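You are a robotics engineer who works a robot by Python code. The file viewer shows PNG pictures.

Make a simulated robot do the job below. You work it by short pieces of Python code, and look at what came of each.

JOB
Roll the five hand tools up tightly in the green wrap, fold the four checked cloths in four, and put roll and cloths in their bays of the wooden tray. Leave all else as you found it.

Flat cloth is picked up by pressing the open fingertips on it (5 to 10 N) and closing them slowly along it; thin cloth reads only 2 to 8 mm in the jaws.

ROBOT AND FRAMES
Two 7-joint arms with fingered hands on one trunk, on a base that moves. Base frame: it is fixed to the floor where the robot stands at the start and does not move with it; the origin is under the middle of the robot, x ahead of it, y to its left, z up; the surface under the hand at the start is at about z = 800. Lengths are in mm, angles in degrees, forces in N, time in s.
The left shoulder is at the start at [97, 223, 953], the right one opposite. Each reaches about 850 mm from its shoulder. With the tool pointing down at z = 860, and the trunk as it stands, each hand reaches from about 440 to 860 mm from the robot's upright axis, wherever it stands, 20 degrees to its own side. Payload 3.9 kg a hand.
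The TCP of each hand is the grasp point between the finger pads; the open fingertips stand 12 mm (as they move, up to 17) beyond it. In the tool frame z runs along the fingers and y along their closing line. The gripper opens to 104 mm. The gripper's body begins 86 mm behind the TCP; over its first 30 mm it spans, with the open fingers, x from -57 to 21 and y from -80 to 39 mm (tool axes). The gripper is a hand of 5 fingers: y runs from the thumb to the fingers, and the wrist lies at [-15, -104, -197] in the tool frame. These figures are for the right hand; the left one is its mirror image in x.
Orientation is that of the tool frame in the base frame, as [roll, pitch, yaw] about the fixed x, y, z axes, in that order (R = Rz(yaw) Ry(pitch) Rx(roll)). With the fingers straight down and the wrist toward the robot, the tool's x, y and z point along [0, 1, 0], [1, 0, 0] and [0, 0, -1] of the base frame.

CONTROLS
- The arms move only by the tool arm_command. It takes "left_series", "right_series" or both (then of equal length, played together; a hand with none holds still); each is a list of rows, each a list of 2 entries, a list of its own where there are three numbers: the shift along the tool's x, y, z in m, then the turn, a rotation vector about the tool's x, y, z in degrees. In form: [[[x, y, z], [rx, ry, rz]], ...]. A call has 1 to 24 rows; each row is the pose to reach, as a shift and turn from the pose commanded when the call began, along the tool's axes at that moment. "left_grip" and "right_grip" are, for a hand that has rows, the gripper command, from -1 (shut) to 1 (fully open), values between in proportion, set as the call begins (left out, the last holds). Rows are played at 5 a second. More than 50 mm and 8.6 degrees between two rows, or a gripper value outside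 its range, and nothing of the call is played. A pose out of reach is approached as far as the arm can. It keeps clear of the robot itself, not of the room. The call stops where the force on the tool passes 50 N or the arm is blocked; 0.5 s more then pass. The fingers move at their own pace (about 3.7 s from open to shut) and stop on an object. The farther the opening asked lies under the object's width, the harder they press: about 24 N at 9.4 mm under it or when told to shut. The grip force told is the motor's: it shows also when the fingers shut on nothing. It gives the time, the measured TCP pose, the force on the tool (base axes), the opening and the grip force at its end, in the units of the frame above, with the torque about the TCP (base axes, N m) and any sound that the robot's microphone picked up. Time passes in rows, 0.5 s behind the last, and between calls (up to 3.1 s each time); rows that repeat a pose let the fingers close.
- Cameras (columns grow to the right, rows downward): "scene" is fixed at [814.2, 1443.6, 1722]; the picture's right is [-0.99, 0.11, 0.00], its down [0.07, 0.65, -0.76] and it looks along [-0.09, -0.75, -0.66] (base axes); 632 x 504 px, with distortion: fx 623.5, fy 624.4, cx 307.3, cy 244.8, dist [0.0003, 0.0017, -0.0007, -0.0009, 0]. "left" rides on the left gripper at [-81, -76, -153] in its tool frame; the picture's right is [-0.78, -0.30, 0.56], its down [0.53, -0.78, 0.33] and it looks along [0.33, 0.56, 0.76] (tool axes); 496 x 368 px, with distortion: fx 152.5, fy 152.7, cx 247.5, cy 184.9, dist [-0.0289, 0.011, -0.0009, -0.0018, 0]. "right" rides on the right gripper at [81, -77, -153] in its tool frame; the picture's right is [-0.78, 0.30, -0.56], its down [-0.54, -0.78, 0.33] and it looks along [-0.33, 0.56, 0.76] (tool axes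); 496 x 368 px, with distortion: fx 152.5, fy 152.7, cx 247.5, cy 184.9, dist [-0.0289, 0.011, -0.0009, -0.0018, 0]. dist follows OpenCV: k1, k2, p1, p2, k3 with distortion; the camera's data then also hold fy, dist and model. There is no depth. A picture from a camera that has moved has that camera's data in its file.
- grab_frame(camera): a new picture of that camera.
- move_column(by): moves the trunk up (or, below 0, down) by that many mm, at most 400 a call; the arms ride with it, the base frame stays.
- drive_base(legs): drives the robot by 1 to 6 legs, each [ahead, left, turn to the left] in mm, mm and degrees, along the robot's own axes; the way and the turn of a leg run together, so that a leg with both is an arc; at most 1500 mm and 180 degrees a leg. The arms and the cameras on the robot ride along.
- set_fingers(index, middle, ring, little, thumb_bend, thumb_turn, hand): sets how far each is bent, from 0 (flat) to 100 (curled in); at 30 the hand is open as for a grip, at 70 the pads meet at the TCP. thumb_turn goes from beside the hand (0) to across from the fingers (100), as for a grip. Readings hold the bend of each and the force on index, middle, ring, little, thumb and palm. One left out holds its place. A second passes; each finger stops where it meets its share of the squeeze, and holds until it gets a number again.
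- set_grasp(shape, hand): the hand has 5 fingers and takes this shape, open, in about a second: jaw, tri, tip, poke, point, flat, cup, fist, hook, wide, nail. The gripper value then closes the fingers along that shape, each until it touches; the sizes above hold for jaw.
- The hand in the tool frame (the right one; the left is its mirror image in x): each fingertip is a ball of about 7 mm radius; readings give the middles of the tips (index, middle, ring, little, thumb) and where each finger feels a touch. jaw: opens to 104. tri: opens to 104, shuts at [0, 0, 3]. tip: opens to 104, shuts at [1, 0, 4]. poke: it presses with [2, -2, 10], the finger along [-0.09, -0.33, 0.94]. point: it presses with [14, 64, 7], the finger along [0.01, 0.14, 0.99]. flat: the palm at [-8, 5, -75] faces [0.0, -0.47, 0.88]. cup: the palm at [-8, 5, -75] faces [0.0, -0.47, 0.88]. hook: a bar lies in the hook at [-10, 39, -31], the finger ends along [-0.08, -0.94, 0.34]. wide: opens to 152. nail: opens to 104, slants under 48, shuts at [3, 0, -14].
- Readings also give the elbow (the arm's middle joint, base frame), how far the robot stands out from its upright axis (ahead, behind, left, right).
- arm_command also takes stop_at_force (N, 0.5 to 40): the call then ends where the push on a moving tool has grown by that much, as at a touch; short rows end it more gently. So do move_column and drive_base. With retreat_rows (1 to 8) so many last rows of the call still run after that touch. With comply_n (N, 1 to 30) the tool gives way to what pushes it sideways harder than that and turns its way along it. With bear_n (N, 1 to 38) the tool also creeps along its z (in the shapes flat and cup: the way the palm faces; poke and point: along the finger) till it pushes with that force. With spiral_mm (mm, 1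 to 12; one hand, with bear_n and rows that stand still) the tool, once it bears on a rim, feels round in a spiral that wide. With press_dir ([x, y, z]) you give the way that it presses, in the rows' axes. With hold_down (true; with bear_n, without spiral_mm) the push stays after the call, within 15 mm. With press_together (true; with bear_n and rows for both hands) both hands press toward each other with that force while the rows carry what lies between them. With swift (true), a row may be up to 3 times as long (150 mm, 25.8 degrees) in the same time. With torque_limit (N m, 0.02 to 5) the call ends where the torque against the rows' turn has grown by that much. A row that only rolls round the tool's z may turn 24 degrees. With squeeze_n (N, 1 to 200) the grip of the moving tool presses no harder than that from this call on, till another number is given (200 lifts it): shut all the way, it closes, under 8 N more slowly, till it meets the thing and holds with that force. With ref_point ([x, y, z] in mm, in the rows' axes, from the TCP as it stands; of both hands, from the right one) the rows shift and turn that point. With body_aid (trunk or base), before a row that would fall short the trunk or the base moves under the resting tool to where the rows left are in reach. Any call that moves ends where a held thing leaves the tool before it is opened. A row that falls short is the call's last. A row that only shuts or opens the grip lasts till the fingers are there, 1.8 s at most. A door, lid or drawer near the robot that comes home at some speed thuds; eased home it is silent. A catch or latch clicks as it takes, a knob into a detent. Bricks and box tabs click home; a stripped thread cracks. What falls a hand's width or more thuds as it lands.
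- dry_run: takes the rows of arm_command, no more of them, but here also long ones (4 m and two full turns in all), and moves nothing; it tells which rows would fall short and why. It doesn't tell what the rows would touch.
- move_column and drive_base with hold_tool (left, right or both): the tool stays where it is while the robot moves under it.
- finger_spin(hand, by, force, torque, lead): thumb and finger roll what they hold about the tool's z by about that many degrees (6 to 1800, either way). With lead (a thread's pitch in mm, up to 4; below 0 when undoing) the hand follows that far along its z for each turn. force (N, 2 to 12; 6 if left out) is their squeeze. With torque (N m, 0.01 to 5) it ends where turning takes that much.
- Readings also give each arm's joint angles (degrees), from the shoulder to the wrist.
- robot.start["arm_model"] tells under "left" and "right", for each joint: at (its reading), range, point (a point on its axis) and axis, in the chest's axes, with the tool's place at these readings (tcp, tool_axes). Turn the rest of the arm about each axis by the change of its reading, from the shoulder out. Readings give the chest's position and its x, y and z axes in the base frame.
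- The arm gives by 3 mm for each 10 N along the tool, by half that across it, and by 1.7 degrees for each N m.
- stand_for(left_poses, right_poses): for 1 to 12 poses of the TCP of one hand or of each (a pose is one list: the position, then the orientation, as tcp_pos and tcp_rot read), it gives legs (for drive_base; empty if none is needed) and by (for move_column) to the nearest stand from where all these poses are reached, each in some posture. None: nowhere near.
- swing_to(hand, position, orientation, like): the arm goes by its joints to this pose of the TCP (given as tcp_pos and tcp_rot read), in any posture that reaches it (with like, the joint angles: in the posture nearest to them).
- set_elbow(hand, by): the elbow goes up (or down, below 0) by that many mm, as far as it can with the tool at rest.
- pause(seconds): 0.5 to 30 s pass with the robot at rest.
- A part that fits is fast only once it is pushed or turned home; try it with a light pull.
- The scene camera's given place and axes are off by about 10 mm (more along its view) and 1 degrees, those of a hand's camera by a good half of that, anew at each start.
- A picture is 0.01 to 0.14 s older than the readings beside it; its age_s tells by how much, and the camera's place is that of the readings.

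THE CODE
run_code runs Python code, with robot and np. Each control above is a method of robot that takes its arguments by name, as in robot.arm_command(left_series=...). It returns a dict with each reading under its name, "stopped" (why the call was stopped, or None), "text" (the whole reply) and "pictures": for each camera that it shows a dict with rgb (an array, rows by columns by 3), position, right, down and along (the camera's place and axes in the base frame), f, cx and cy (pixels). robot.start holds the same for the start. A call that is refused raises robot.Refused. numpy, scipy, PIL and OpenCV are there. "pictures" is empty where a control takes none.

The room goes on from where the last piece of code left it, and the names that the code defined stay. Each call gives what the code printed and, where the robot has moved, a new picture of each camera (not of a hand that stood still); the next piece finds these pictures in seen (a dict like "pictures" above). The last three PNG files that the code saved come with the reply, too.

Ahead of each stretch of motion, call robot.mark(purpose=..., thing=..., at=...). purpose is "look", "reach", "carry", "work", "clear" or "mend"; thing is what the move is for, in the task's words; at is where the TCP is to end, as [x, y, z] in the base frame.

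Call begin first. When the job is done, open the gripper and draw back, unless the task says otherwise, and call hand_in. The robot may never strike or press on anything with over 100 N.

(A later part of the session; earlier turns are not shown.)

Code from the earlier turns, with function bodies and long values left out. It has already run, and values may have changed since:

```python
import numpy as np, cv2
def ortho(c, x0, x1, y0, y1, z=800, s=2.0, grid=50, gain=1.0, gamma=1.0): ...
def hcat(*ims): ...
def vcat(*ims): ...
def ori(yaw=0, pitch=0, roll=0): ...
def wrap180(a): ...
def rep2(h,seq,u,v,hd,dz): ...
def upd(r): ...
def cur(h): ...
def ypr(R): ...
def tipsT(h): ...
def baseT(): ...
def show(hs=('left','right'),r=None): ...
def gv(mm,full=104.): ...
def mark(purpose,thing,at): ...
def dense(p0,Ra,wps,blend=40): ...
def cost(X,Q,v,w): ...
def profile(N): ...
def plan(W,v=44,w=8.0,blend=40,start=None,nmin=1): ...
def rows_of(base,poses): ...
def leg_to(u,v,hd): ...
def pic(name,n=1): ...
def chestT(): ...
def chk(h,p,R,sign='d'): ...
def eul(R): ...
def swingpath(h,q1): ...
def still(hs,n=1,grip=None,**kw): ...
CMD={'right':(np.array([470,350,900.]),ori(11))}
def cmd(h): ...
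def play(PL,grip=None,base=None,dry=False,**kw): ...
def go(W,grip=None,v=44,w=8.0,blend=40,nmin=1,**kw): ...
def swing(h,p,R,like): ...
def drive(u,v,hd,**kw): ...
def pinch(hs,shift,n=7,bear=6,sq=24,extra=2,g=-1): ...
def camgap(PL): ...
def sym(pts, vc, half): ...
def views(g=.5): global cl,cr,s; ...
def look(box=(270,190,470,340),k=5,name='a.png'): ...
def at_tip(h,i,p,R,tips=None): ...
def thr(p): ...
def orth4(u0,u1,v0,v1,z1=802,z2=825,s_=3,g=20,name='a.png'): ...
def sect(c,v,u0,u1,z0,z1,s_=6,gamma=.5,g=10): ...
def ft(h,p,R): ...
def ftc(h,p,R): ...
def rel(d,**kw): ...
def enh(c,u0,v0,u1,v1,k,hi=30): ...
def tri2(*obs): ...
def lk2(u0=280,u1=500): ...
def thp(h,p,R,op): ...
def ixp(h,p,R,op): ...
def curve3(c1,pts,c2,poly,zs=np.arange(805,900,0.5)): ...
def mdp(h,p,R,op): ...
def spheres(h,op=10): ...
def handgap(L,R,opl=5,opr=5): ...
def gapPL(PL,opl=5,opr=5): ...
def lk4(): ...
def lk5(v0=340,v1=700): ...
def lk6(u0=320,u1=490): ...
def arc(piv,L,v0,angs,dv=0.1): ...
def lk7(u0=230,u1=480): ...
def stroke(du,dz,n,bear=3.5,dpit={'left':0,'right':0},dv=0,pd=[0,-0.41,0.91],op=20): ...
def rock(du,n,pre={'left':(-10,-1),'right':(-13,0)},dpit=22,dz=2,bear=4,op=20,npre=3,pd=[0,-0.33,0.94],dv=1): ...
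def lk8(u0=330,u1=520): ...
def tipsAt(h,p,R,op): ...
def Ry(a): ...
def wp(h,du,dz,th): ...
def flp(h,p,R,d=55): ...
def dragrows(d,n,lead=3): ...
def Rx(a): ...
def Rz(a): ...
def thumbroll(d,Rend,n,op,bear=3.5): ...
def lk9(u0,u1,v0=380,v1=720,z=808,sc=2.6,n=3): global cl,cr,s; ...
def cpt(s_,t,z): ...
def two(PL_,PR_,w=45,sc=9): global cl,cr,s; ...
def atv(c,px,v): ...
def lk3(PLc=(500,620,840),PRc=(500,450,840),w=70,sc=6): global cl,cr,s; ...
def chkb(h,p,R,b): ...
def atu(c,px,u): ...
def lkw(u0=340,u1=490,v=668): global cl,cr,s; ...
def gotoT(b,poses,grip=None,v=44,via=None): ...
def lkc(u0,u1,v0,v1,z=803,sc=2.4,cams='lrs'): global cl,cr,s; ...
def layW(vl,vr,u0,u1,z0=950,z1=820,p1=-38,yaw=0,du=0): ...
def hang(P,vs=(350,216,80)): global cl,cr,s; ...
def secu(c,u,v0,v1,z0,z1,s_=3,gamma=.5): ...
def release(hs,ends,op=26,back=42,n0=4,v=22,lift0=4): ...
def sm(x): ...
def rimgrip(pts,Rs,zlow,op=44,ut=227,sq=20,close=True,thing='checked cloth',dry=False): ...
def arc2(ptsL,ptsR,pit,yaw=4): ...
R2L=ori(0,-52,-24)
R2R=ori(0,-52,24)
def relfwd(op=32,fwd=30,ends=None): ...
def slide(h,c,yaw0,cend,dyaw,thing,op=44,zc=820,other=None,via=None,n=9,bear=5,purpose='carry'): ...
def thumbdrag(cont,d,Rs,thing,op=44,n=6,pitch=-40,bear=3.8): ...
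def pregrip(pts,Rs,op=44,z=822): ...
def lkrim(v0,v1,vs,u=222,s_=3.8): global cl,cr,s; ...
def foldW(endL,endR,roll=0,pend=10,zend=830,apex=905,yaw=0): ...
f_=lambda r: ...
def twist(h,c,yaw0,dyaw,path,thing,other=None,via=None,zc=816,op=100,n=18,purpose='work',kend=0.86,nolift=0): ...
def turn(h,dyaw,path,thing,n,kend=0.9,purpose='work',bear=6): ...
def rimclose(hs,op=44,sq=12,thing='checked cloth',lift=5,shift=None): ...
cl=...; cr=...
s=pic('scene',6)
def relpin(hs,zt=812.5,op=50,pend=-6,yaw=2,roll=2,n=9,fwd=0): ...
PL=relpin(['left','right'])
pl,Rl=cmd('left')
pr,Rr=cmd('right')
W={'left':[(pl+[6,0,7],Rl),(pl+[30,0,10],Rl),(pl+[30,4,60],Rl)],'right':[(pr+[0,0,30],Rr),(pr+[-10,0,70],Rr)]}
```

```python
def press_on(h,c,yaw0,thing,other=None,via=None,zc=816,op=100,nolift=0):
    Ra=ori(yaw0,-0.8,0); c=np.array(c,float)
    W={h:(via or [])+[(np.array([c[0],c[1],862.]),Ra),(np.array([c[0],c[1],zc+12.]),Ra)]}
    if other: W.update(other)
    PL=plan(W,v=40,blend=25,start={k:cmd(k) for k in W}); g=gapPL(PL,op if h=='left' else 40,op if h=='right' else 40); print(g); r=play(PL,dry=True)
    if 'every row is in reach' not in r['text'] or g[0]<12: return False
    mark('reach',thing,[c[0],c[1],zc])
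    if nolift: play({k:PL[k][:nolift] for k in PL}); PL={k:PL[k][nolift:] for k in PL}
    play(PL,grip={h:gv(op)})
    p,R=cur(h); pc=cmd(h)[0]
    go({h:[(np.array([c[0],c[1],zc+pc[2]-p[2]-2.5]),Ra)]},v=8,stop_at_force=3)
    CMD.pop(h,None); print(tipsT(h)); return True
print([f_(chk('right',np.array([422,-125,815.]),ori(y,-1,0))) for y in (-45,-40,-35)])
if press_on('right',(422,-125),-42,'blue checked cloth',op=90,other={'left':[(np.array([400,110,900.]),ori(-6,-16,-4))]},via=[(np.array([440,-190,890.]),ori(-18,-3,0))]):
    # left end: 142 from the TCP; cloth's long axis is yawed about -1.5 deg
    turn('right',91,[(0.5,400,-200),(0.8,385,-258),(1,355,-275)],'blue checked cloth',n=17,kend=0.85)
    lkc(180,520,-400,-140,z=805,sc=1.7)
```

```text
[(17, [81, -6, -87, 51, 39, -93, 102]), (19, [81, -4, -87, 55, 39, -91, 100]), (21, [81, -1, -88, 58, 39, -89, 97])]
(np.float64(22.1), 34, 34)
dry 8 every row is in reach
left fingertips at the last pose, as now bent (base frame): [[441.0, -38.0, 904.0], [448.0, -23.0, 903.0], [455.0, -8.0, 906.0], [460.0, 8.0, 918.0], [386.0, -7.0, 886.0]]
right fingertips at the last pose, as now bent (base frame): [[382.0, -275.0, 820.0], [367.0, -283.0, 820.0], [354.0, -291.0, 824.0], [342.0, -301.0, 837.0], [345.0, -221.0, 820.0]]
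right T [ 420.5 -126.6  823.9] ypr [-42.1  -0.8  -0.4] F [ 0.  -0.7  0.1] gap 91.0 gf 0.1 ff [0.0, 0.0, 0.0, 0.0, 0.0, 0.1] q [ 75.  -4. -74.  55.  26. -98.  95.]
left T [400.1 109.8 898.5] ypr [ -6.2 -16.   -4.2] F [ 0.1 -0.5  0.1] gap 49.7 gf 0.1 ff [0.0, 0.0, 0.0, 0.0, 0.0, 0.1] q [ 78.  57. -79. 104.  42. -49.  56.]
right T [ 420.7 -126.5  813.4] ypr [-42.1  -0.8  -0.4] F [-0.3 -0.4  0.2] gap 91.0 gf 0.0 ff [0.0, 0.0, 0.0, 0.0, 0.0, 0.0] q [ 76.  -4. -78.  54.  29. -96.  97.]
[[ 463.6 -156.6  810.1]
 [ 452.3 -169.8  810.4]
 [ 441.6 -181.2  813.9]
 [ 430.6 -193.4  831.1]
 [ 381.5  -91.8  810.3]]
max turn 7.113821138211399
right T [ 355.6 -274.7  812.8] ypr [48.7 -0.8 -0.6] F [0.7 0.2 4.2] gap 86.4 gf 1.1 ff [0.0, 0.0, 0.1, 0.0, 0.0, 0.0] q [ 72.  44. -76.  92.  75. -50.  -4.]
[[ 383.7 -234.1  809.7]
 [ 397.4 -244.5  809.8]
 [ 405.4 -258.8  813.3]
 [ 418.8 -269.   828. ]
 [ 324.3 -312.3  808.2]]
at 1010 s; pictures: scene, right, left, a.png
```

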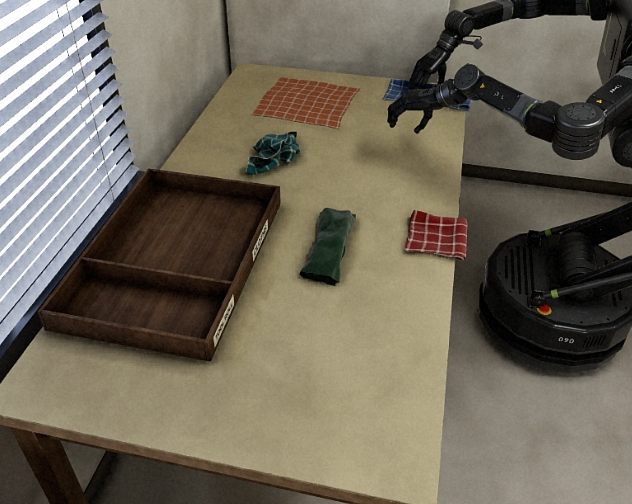

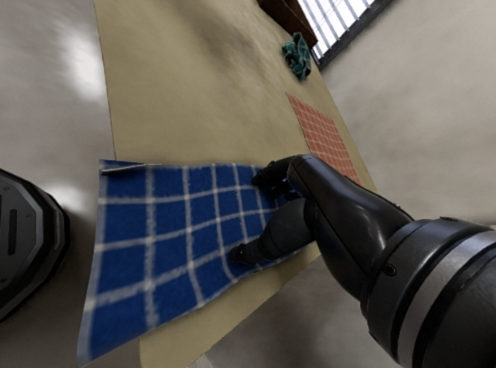

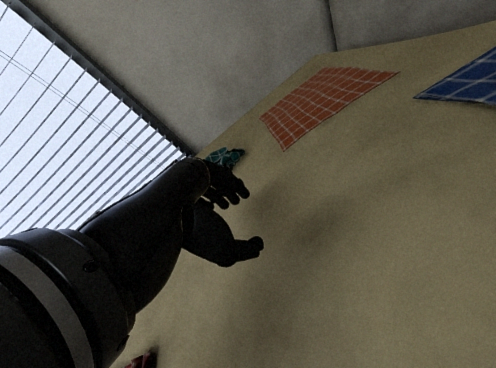

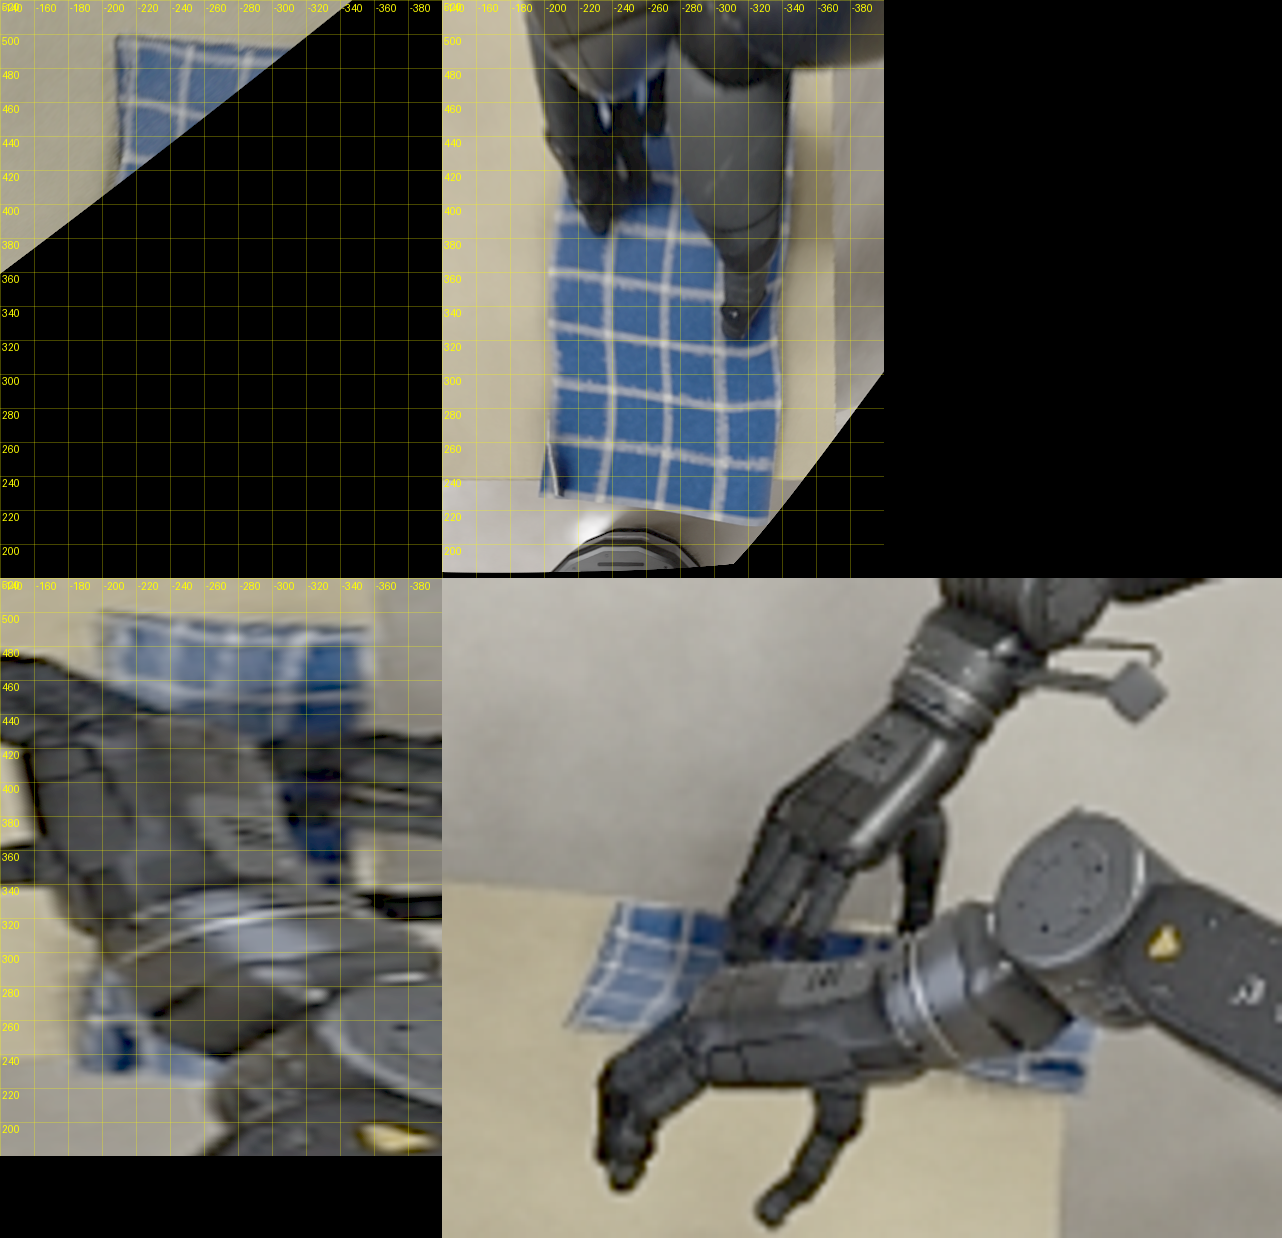

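```python
CMD.pop('right',None); p,R=cur('right')
play({'right':[(p+np.array([-8*k,2*k,0]),Rz(4.5*k)@R) for k in (0,0.4,0.8,1)]},bear_n=6); CMD.pop('right',None)
def pregrip2(h,vl,vr,thing):
    p,R=cur(h); o='left' if h=='right' else 'right'; sg=1 if h=='right' else -1
    end={'left':thp('left',(198,vl,836),R2L,44),'right':thp('right',(198,vr,836),R2R,44)}
    W={h:[(p+[0,0,30],R),(p+[-50,-25*sg,62],ori(14*sg,-25,12*sg)),end[h]],o:[(end[o][0]+[25,115*sg,22],ori(-4*sg,-48,-18*sg)),end[o]]}
    PL=plan(W,v=40,blend=25,start={k:cmd(k) for k in W}); g=gapPL(PL,50,50); print(len(PL[h]),g); r=play(PL,dry=True)
    if 'every row is in reach' not in r['text'] or g[0]<12: return False
    mark('reach',thing,PL['left'][-1][0])
    play({k:PL[k][:2] for k in PL}); play({k:PL[k][2:] for k in PL},grip={'left':gv(44),'right':gv(44)})
    return True
def lkrim2(vc):
    global s,cl,cr
    s=pic('scene',6); cl=pic('left',5); cr=pic('right',5)
    vcat(hcat(secu(cl,222,vc-95,vc+95,750,840,s_=3.6,gamma=.42),secu(cr,222,vc-95,vc+95,750,840,s_=3.6)),hcat(ortho(cl,190,520,vc-100,vc+100,z=806,s=1.8,gamma=.45,grid=20),ortho(cr,190,520,vc-100,vc+100,z=806,s=1.8,gamma=.5,grid=20),ortho(s,190,520,vc-100,vc+100,z=806,s=1.8,gamma=.5,grid=20))).save('a.png')
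if pregrip2('right',-226,-322,'short edge of the blue checked cloth'): lkrim2(-275)
```

```text
right T [ 348.2 -273.   812.6] ypr [53.1 -0.7 -0.8] F [1.  0.  6.1] gap 87.8 gf 0.3 ff [0.0, 0.1, 0.0, 0.0, 0.0, 0.0] q [ 72.  45. -76.  92.  78. -50.  -9.]
12 (np.float64(33.1), 34, 34)
dry 12 every row is in reach
left fingertips at the last pose, as now bent (base frame): [[151.0, -292.0, 883.0], [161.0, -279.0, 879.0], [168.0, -265.0, 878.0], [172.0, -245.0, 883.0], [116.0, -275.0, 831.0]]
right fingertips at the last pose, as now bent (base frame): [[134.0, -377.0, 895.0], [135.0, -393.0, 891.0], [130.0, -409.0, 885.0], [120.0, -427.0, 891.0], [77.0, -365.0, 815.0]]
right T [ 337.9 -277.   842. ] ypr [49.  -4.2  0.3] F [-0.1 -0.6 -0.3] gap 92.8 gf 0.1 ff [0.0, 0.1, 0.0, 0.0, 0.1, 0.1] q [ 72.  49. -74.  99.  76. -49.  -2.]
left T [367.   63.5 894.6] ypr [ -6.4 -22.6  -6.5] F [-0.1 -0.3  0.3] gap 49.7 gf 0.0 ff [0.0, 0.0, 0.0, 0.1, 0.1, 0.0] q [ 71.  58. -76. 115.  25. -51.  70.]
right T [ 213.2 -324.5  856.9] ypr [ -0.6 -51.7  24.9] F [-1.6  0.2 -2.2] gap 43.4 gf 0.1 ff [0.0, 0.1, 0.1, 0.1, 0.0, 0.0] q [-16.  54. -20. 131. -69. -25. 120.]
left T [ 213.1 -224.8  859.3] ypr [ -0.2 -52.4 -23.9] F [-0.3 -0.3  1. ] gap 42.3 gf 0.0 ff [0.0, 0.0, 0.0, 0.0, 0.1, 0.1] q [ 39.  18. -88. 116. -54. -74.  96.]
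at 1015 s; pictures: scene, right, left, a.png
```

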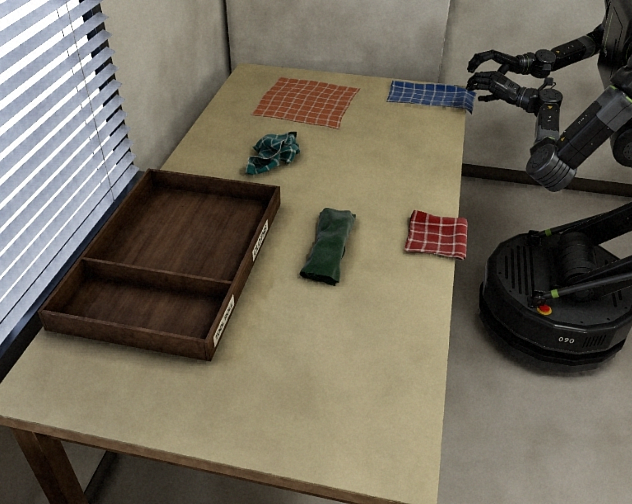

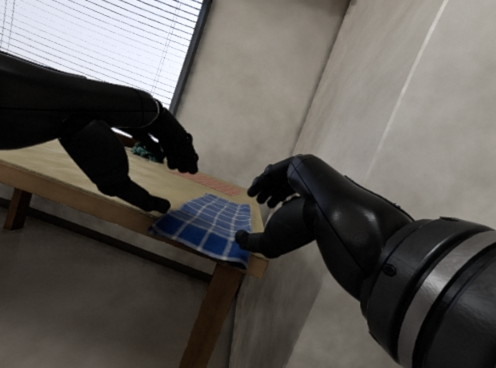

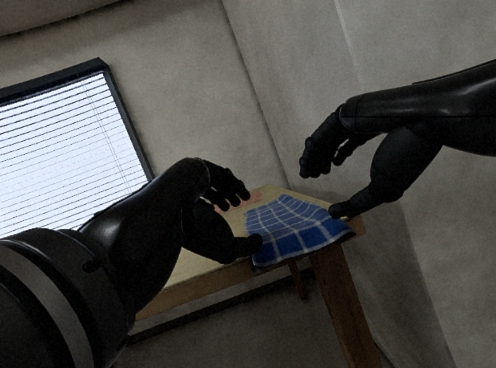

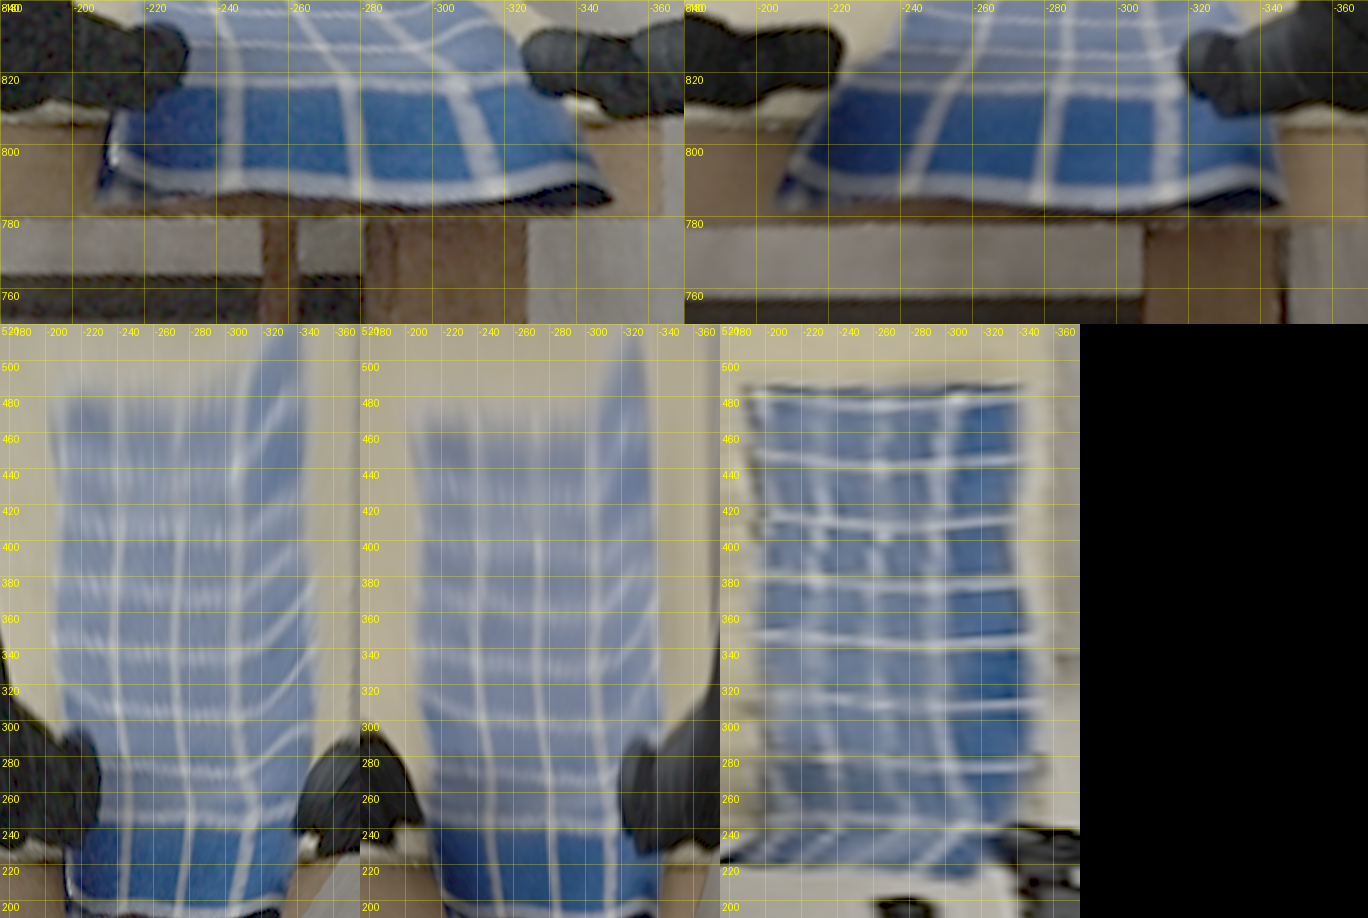

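```python
ok=rimgrip({'left':-226,'right':-327},{'left':R2L,'right':R2R},{'left':773,'right':773},close=False,thing='short edge of the blue checked cloth')
if ok:
    rimclose(['left','right'],thing='blue checked cloth',lift=7,sq=14)
    W=foldW((461,-222),(461,-321),roll=24,pend=12,zend=831)
    PL=plan(W,v=24,blend=25,start={h:cmd(h) for h in W}); print(gapPL(PL)); r=play(PL,dry=True)
    two((222,-226,805),(222,-327,805),w=50,sc=7)
```

```text
(np.float64(33.9), 34, 34)
dry 8 every row is in reach
left fingertips at the last pose, as now bent (base frame): [[175.0, -301.0, 848.0], [185.0, -288.0, 844.0], [193.0, -273.0, 843.0], [197.0, -253.0, 848.0], [145.0, -284.0, 802.0]]
right fingertips at the last pose, as now bent (base frame): [[148.0, -386.0, 846.0], [148.0, -403.0, 841.0], [146.0, -419.0, 840.0], [138.0, -436.0, 845.0], [113.0, -381.0, 798.0]]
left T [ 241.5 -224.5  825.6] ypr [ -0.2 -52.4 -23.9] F [-0.2 -0.3  1. ] gap 42.3 gf 0.2 ff [0.1, 0.0, 0.0, 0.1, 0.0, 0.0] q [ 39.  18. -87. 108. -56. -69. 103.]
right T [ 241.6 -328.9  823.5] ypr [ -0.6 -51.7  24.9] F [-1.7 -0.2 -2.2] gap 43.4 gf 0.0 ff [0.0, 0.0, 0.0, 0.1, 0.0, 0.0] q [-13.  46. -19. 122. -77. -17. 126.]
[[ 259.9 -231.2  848. ]
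 [ 225.2 -225.6  799.9]]
[[ 260.  -321.3  845. ]
 [ 225.3 -327.7  798.2]]
left T [ 228.3 -224.3  818.8] ypr [ -0.2 -52.4 -23.9] F [-0.3 -0.4  1.1] gap 0.0 gf 13.8 ff [0.0, 0.0, 0.0, 0.0, 0.0, 0.1] q [ 38.  18. -88. 108. -58. -70. 103.]
right T [ 227.8 -328.9  818.4] ypr [ -0.6 -51.7  24.9] F [-1.5 -0.2 -1.7] gap 0.0 gf 14.1 ff [0.1, 0.1, 0.0, 0.0, 0.0, 0.0] q [-16.  45. -17. 122. -83. -16. 131.]
[[ 233.9 -230.1  821.3]
 [ 238.1 -216.5  816.4]
 [ 236.8 -198.6  812. ]
 [ 227.9 -224.   810.7]]
[[ 230.  -321.7  819.6]
 [ 235.4 -337.3  814. ]
 [ 236.  -353.8  810.7]
 [ 224.4 -326.7  808.6]]
(np.float64(33.2), 34, 34)
dry 14 every row is in reach
left fingertips at the last pose, as now bent (base frame): [[371.0, -359.0, 825.0], [373.0, -347.0, 820.0], [374.0, -329.0, 818.0], [382.0, -312.0, 823.0], [360.0, -350.0, 826.0]]
right fingertips at the last pose, as now bent (base frame): [[343.0, -441.0, 824.0], [335.0, -454.0, 817.0], [327.0, -469.0, 815.0], [325.0, -489.0, 819.0], [329.0, -442.0, 825.0]]
at 1021 s; pictures: scene, right, left, b.png
```

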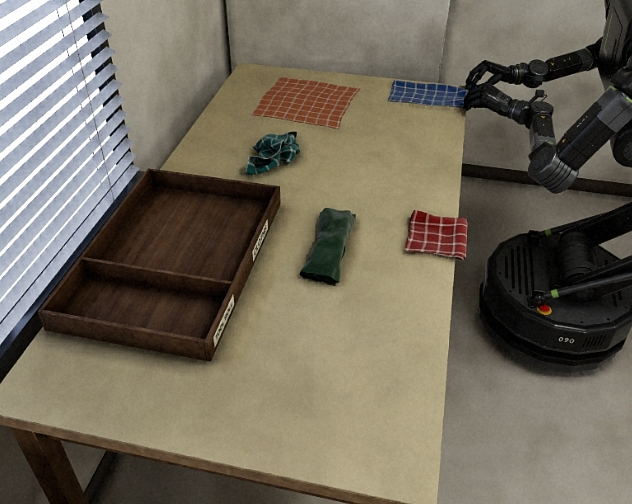

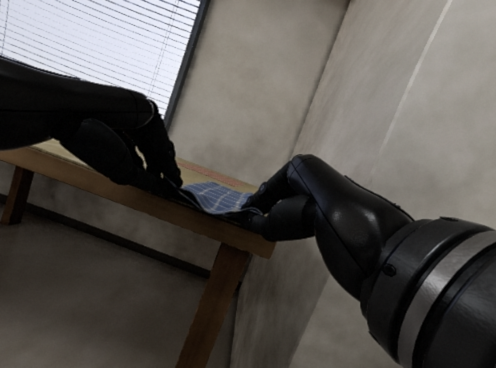

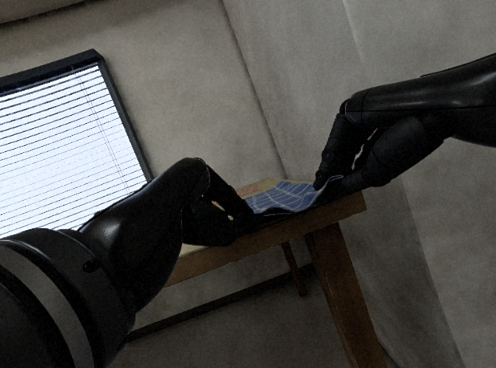

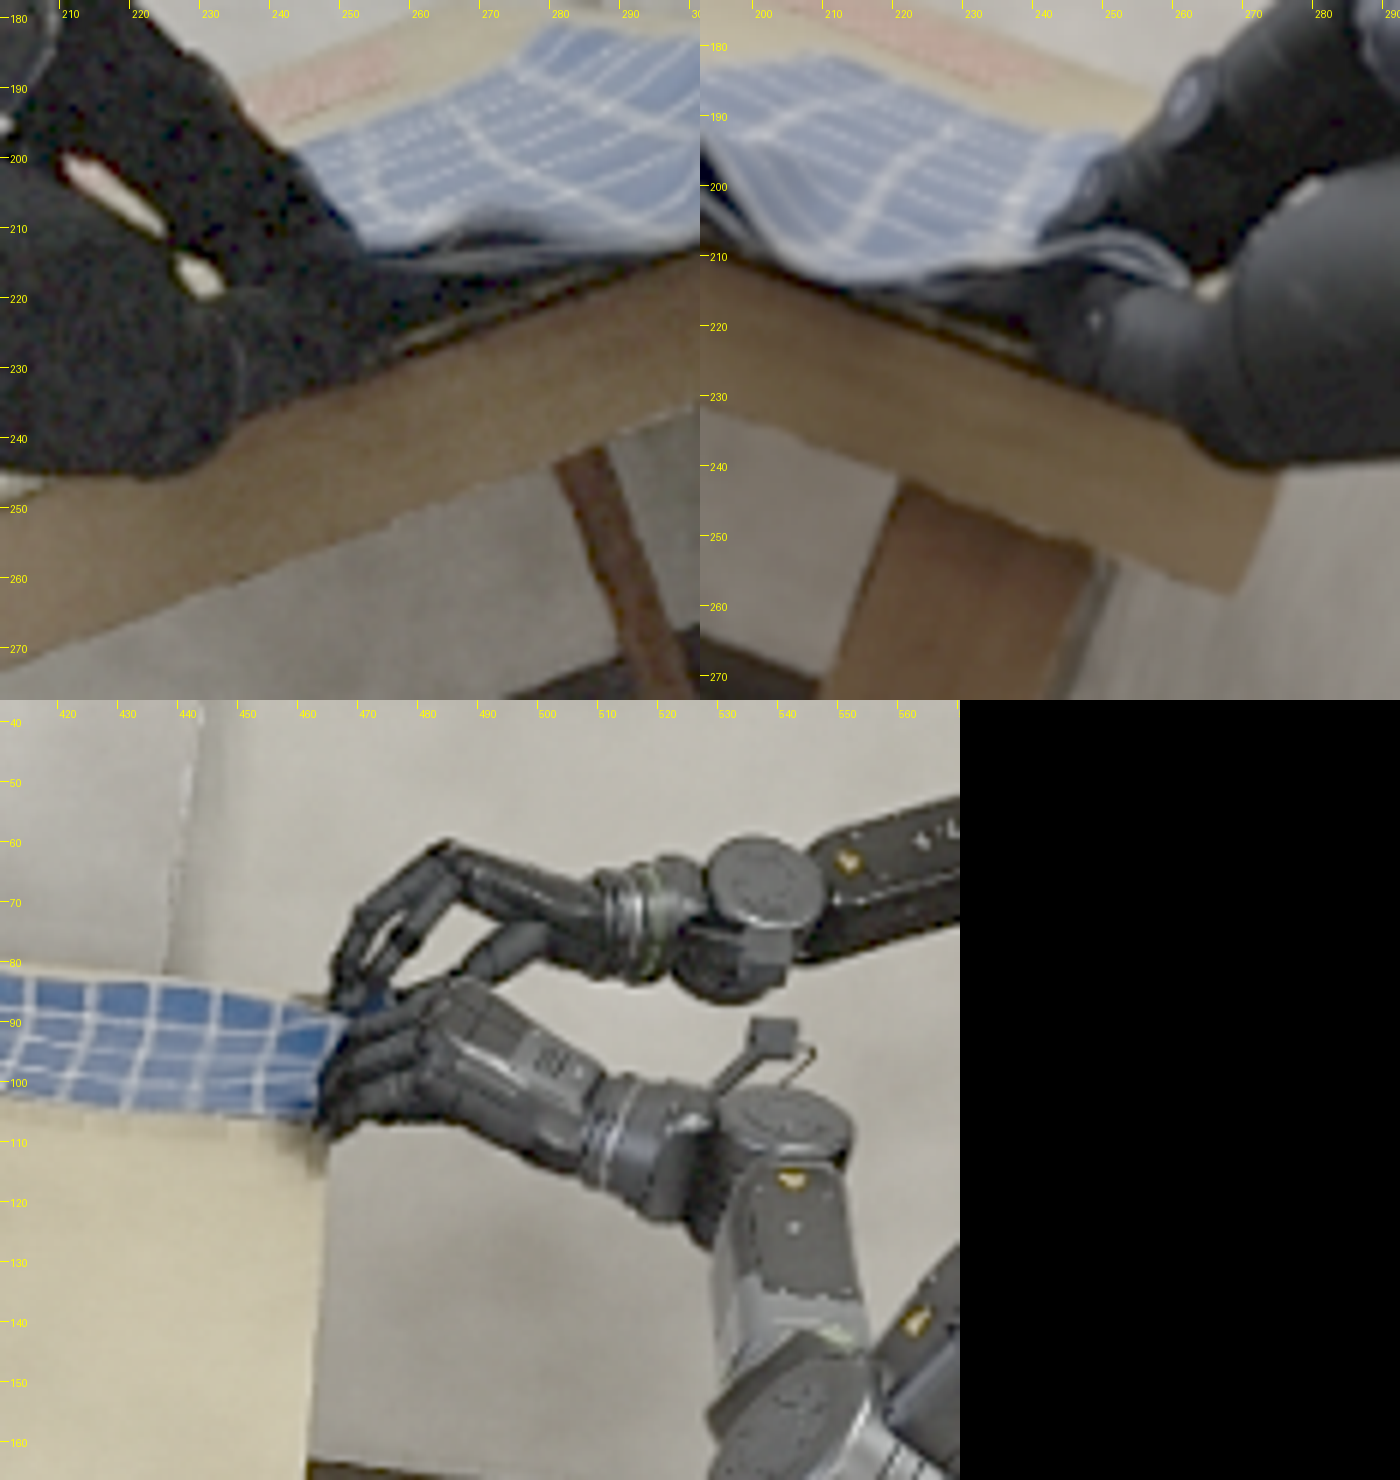

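```python
mark('work','blue checked cloth',PL['left'][-1][0]); play(PL)
lkc(290,530,-390,-150,z=808,sc=2.4)
```

```text
left T [ 461.2 -223.4  828.4] ypr [ -0.1  11.7 -24. ] F [-0.3  0.2 -0.1] gap 0.0 gf 14.0 ff [0.0, 0.0, 0.1, 0.0, 0.0, 0.0] q [ 75.  -4. -62.  41.  53. -60.  50.]
right T [ 459.8 -320.8  825.7] ypr [ 0.2 11.9 24.5] F [ 0.1 -0.3 -0.5] gap 0.0 gf 14.1 ff [0.0, 0.0, 0.0, 0.0, 0.0, 0.0] q [ 72.  33. -64.  61.  76. -59.  31.]
at 1025 s; pictures: scene, right, left, a.png
```

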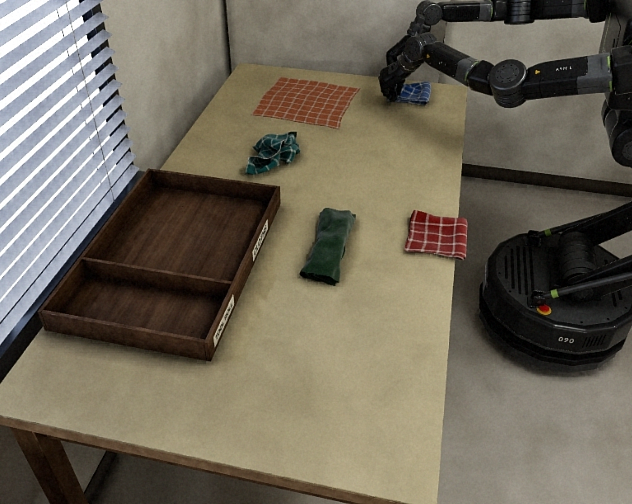

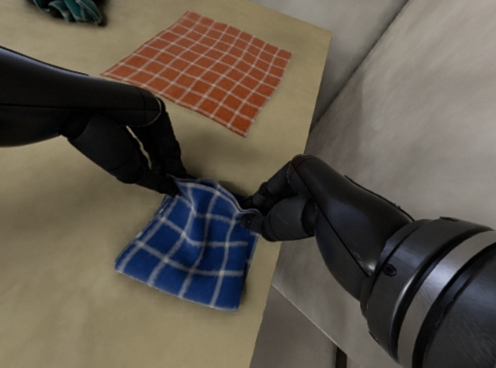

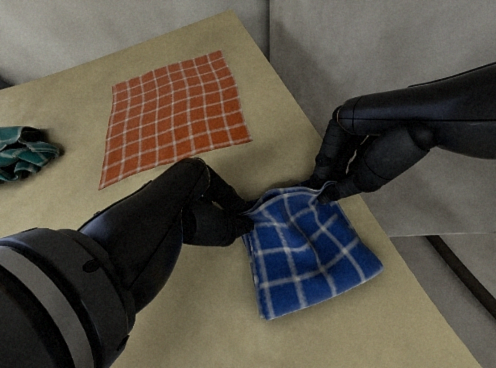

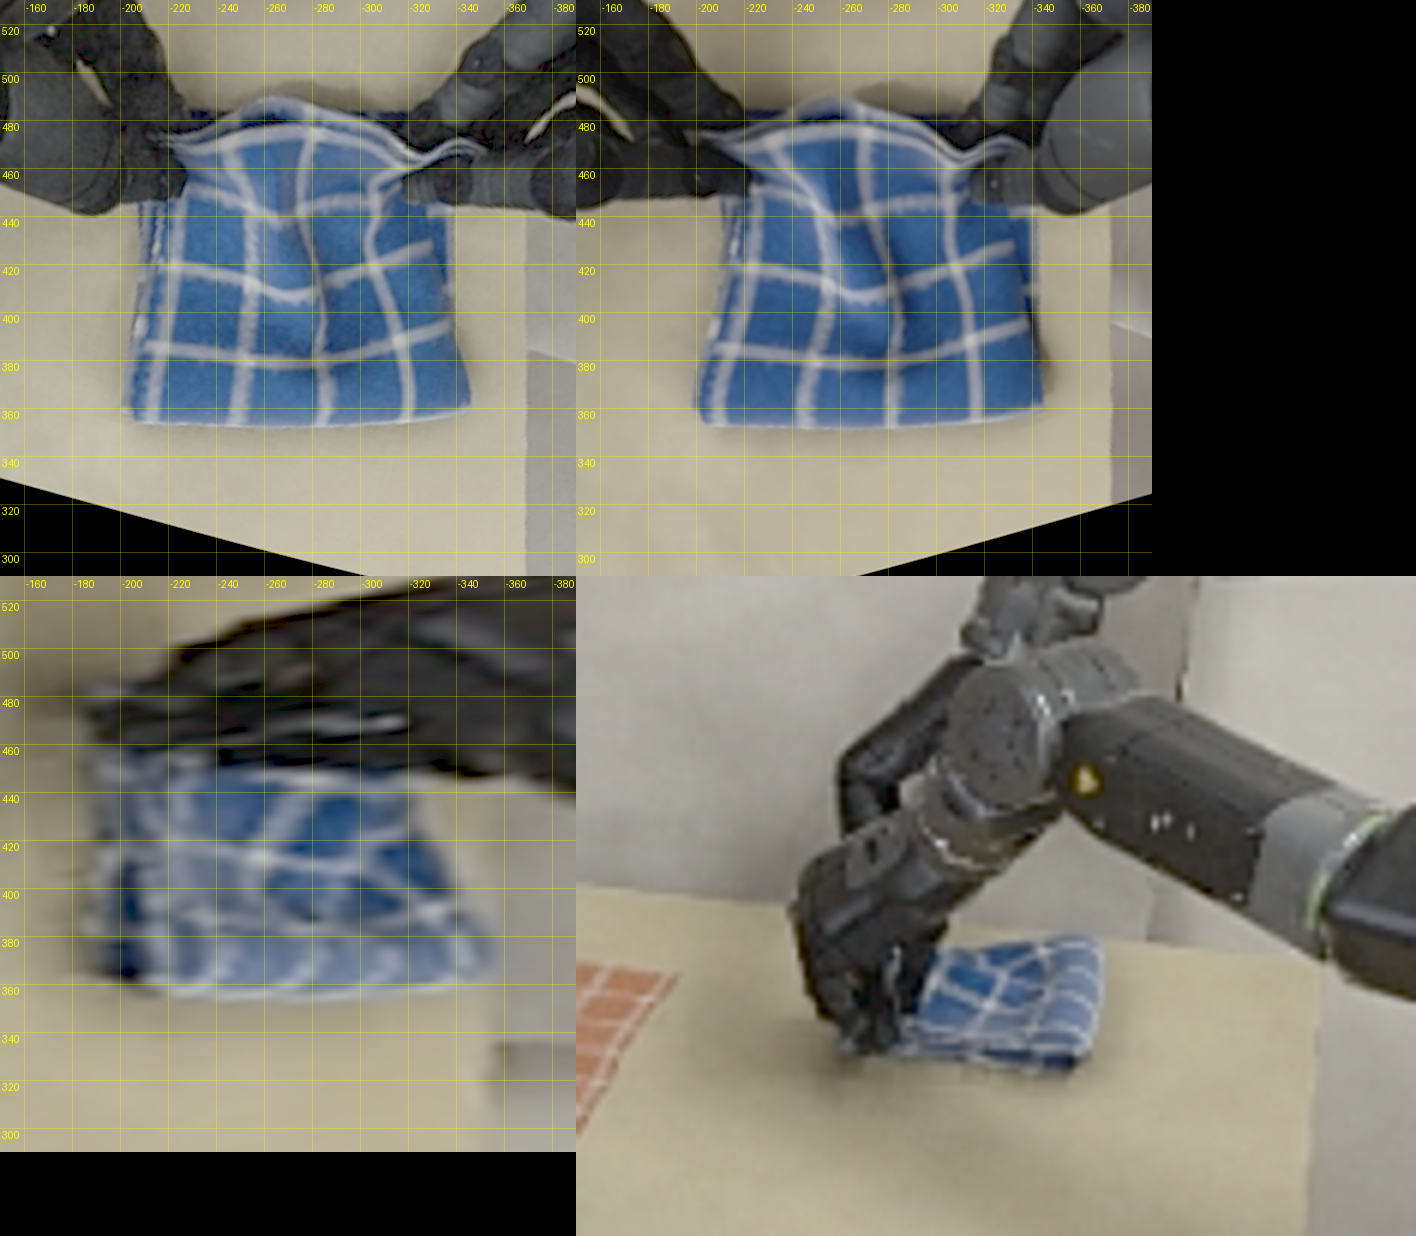

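```python
rel({'left':[[-4,3,8],[-6,6,0]],'right':[[-5,-3,8],[-9,-5,0]]},v=8,blend=4)
PL=relpin(['left','right'],zt=820,pend=-14,yaw=0,roll=24,op=46,fwd=10)
print(gapPL(PL,46,46))
mark('clear','blue checked cloth',PL['left'][-1][0]); play(PL,grip={'left':gv(46),'right':gv(46)})
print(tipsT('left'),tipsT('right'))
lkc(290,530,-390,-150,z=808,sc=2.4)
```

```text
left T [ 453.6 -216.   829.2] ypr [  0.   11.7 -24. ] F [-0.5 -0.1 -0.3] gap 0.0 gf 13.8 ff [0.1, 0.0, 0.0, 0.0, 0.0, 0.0] q [ 77.  -0. -70.  47.  58. -59.  55.]
right T [ 450.5 -325.8  825.6] ypr [ 0.2 11.9 24.5] F [-0.2 -0.1 -0.5] gap 0.0 gf 14.2 ff [0.0, 0.0, 0.1, 0.1, 0.0, 0.0] q [ 71.  35. -64.  64.  76. -60.  32.]
(np.float64(44.8), 34, 34)
left T [ 486.8 -216.3  830.4] ypr [ -0.2 -14.  -24.2] F [-0.2 -0.2  0.4] gap 45.8 gf 0.1 ff [0.1, 0.0, 0.1, 0.0, 0.0, 0.0] q [ 71.   6. -74.  60.  27. -42.  73.]
right T [ 483.7 -325.9  829.9] ypr [  0.1 -13.7  24.3] F [-0.7 -0.1 -1.3] gap 45.8 gf 0.1 ff [0.1, 0.0, 0.1, 0.0, 0.0, 0.0] q [ 62.  40. -61.  75.  57. -34.  39.]
[[ 516.2 -224.1  836.5]
 [ 518.1 -208.1  829.9]
 [ 518.8 -192.   826.9]
 [ 520.5 -172.3  832.1]
 [ 457.  -217.6  820.7]] [[ 512.7 -318.8  835.7]
 [ 514.5 -334.7  829.4]
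 [ 516.3 -350.2  826.2]
 [ 516.2 -368.4  830.9]
 [ 454.2 -324.8  820.2]]
at 1029 s; pictures: scene, right, left, a.png
```

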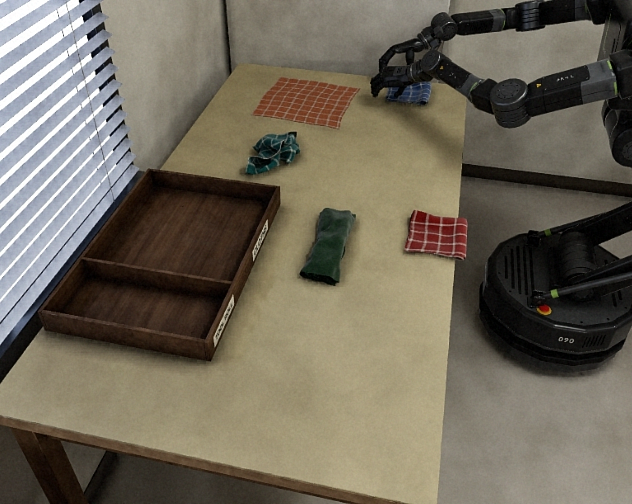

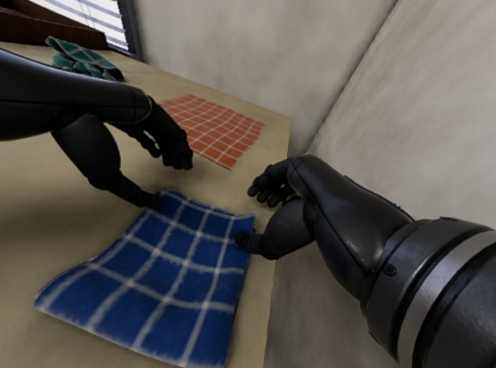

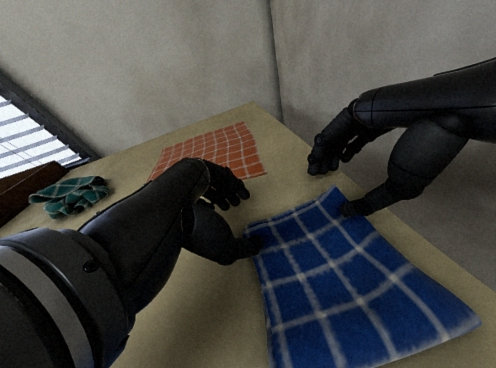

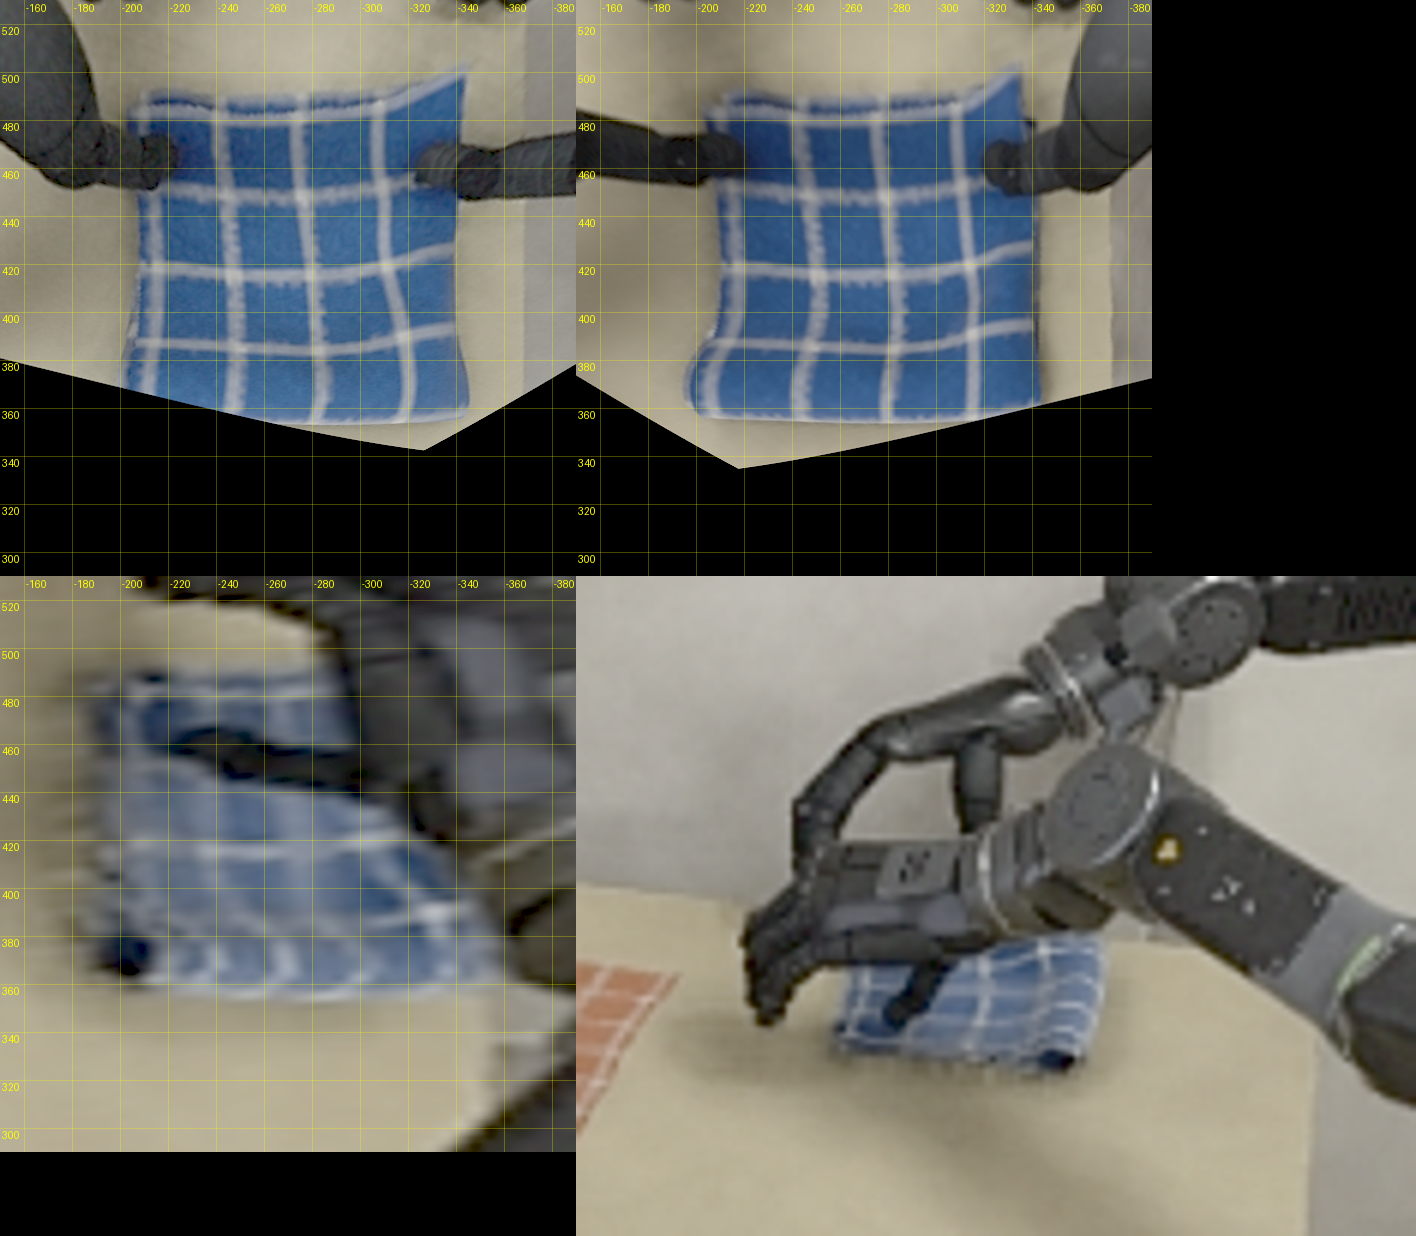

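```python
pl,Rl=cmd('left'); pr,Rr=cmd('right')
ok=slide('right',(438,-275),0,(297,-281),0,'folded blue checked cloth',op=46,other={'left':[(pl+[0,10,45],Rl),(np.array([490,-90,895.]),ori(-2,-28,-8)),(np.array([490,-10,895.]),ori(-4,-38,0))]},via=[(pr+[-4,0,42],Rr)],n=7)
lkc(190,430,-390,-150,z=808,sc=2.4)
```

```text
(np.float64(42.6), 34, 34)
dry 9 every row is in reach
left fingertips at the last pose, as now bent (base frame): [[484.0, -177.0, 909.0], [490.0, -162.0, 909.0], [494.0, -146.0, 912.0], [495.0, -129.0, 923.0], [441.0, -153.0, 872.0]]
right fingertips at the last pose, as now bent (base frame): [[361.0, -399.0, 824.0], [356.0, -416.0, 824.0], [352.0, -431.0, 828.0], [348.0, -446.0, 840.0], [301.0, -387.0, 824.0]]
right T [ 436.1 -274.   827.7] ypr [ 0.4 -0.6  0.2] F [-0.3 -0.6 -0.1] gap 45.8 gf 0.0 ff [0.1, 0.0, 0.0, 0.1, 0.0, 0.0] q [ 73.  31. -72.  82.  41. -69.  53.]
left T [489.8 -11.4 893.2] ypr [ -4.3 -38.2  -0.1] F [ 0.  -0.4  0.7] gap 45.8 gf 0.0 ff [0.0, 0.0, 0.0, 0.1, 0.0, 0.0] q [ 69.  33. -77.  91.  -4. -52.  80.]
right T [ 436.6 -273.9  815.7] ypr [ 0.4 -0.7  0.2] F [-0.1 -0.3  1.4] gap 45.8 gf 0.0 ff [0.0, 0.0, 0.0, 0.0, 0.1, 0.0] q [ 72.  30. -72.  82.  40. -67.  53.]
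[[ 466.2 -267.8  812.1]
 [ 466.5 -285.   812.6]
 [ 467.6 -300.6  815.7]
 [ 468.6 -315.3  827.3]
 [ 405.7 -274.1  812.6]]
right T [ 298.2 -280.5  815.2] ypr [ 0.4 -1.   0.2] F [ 1.9 -0.4  6.4] gap 45.8 gf 0.2 ff [0.0, 0.0, 0.0, 0.0, 0.0, 0.0] q [ 62.  44. -71. 116.  32. -80.  68.]
[[ 327.8 -274.4  811.7]
 [ 328.1 -291.6  812.3]
 [ 329.2 -307.2  815.3]
 [ 330.1 -321.9  827. ]
 [ 267.3 -280.7  812. ]]
at 1035 s; pictures: scene, right, left, a.png
```

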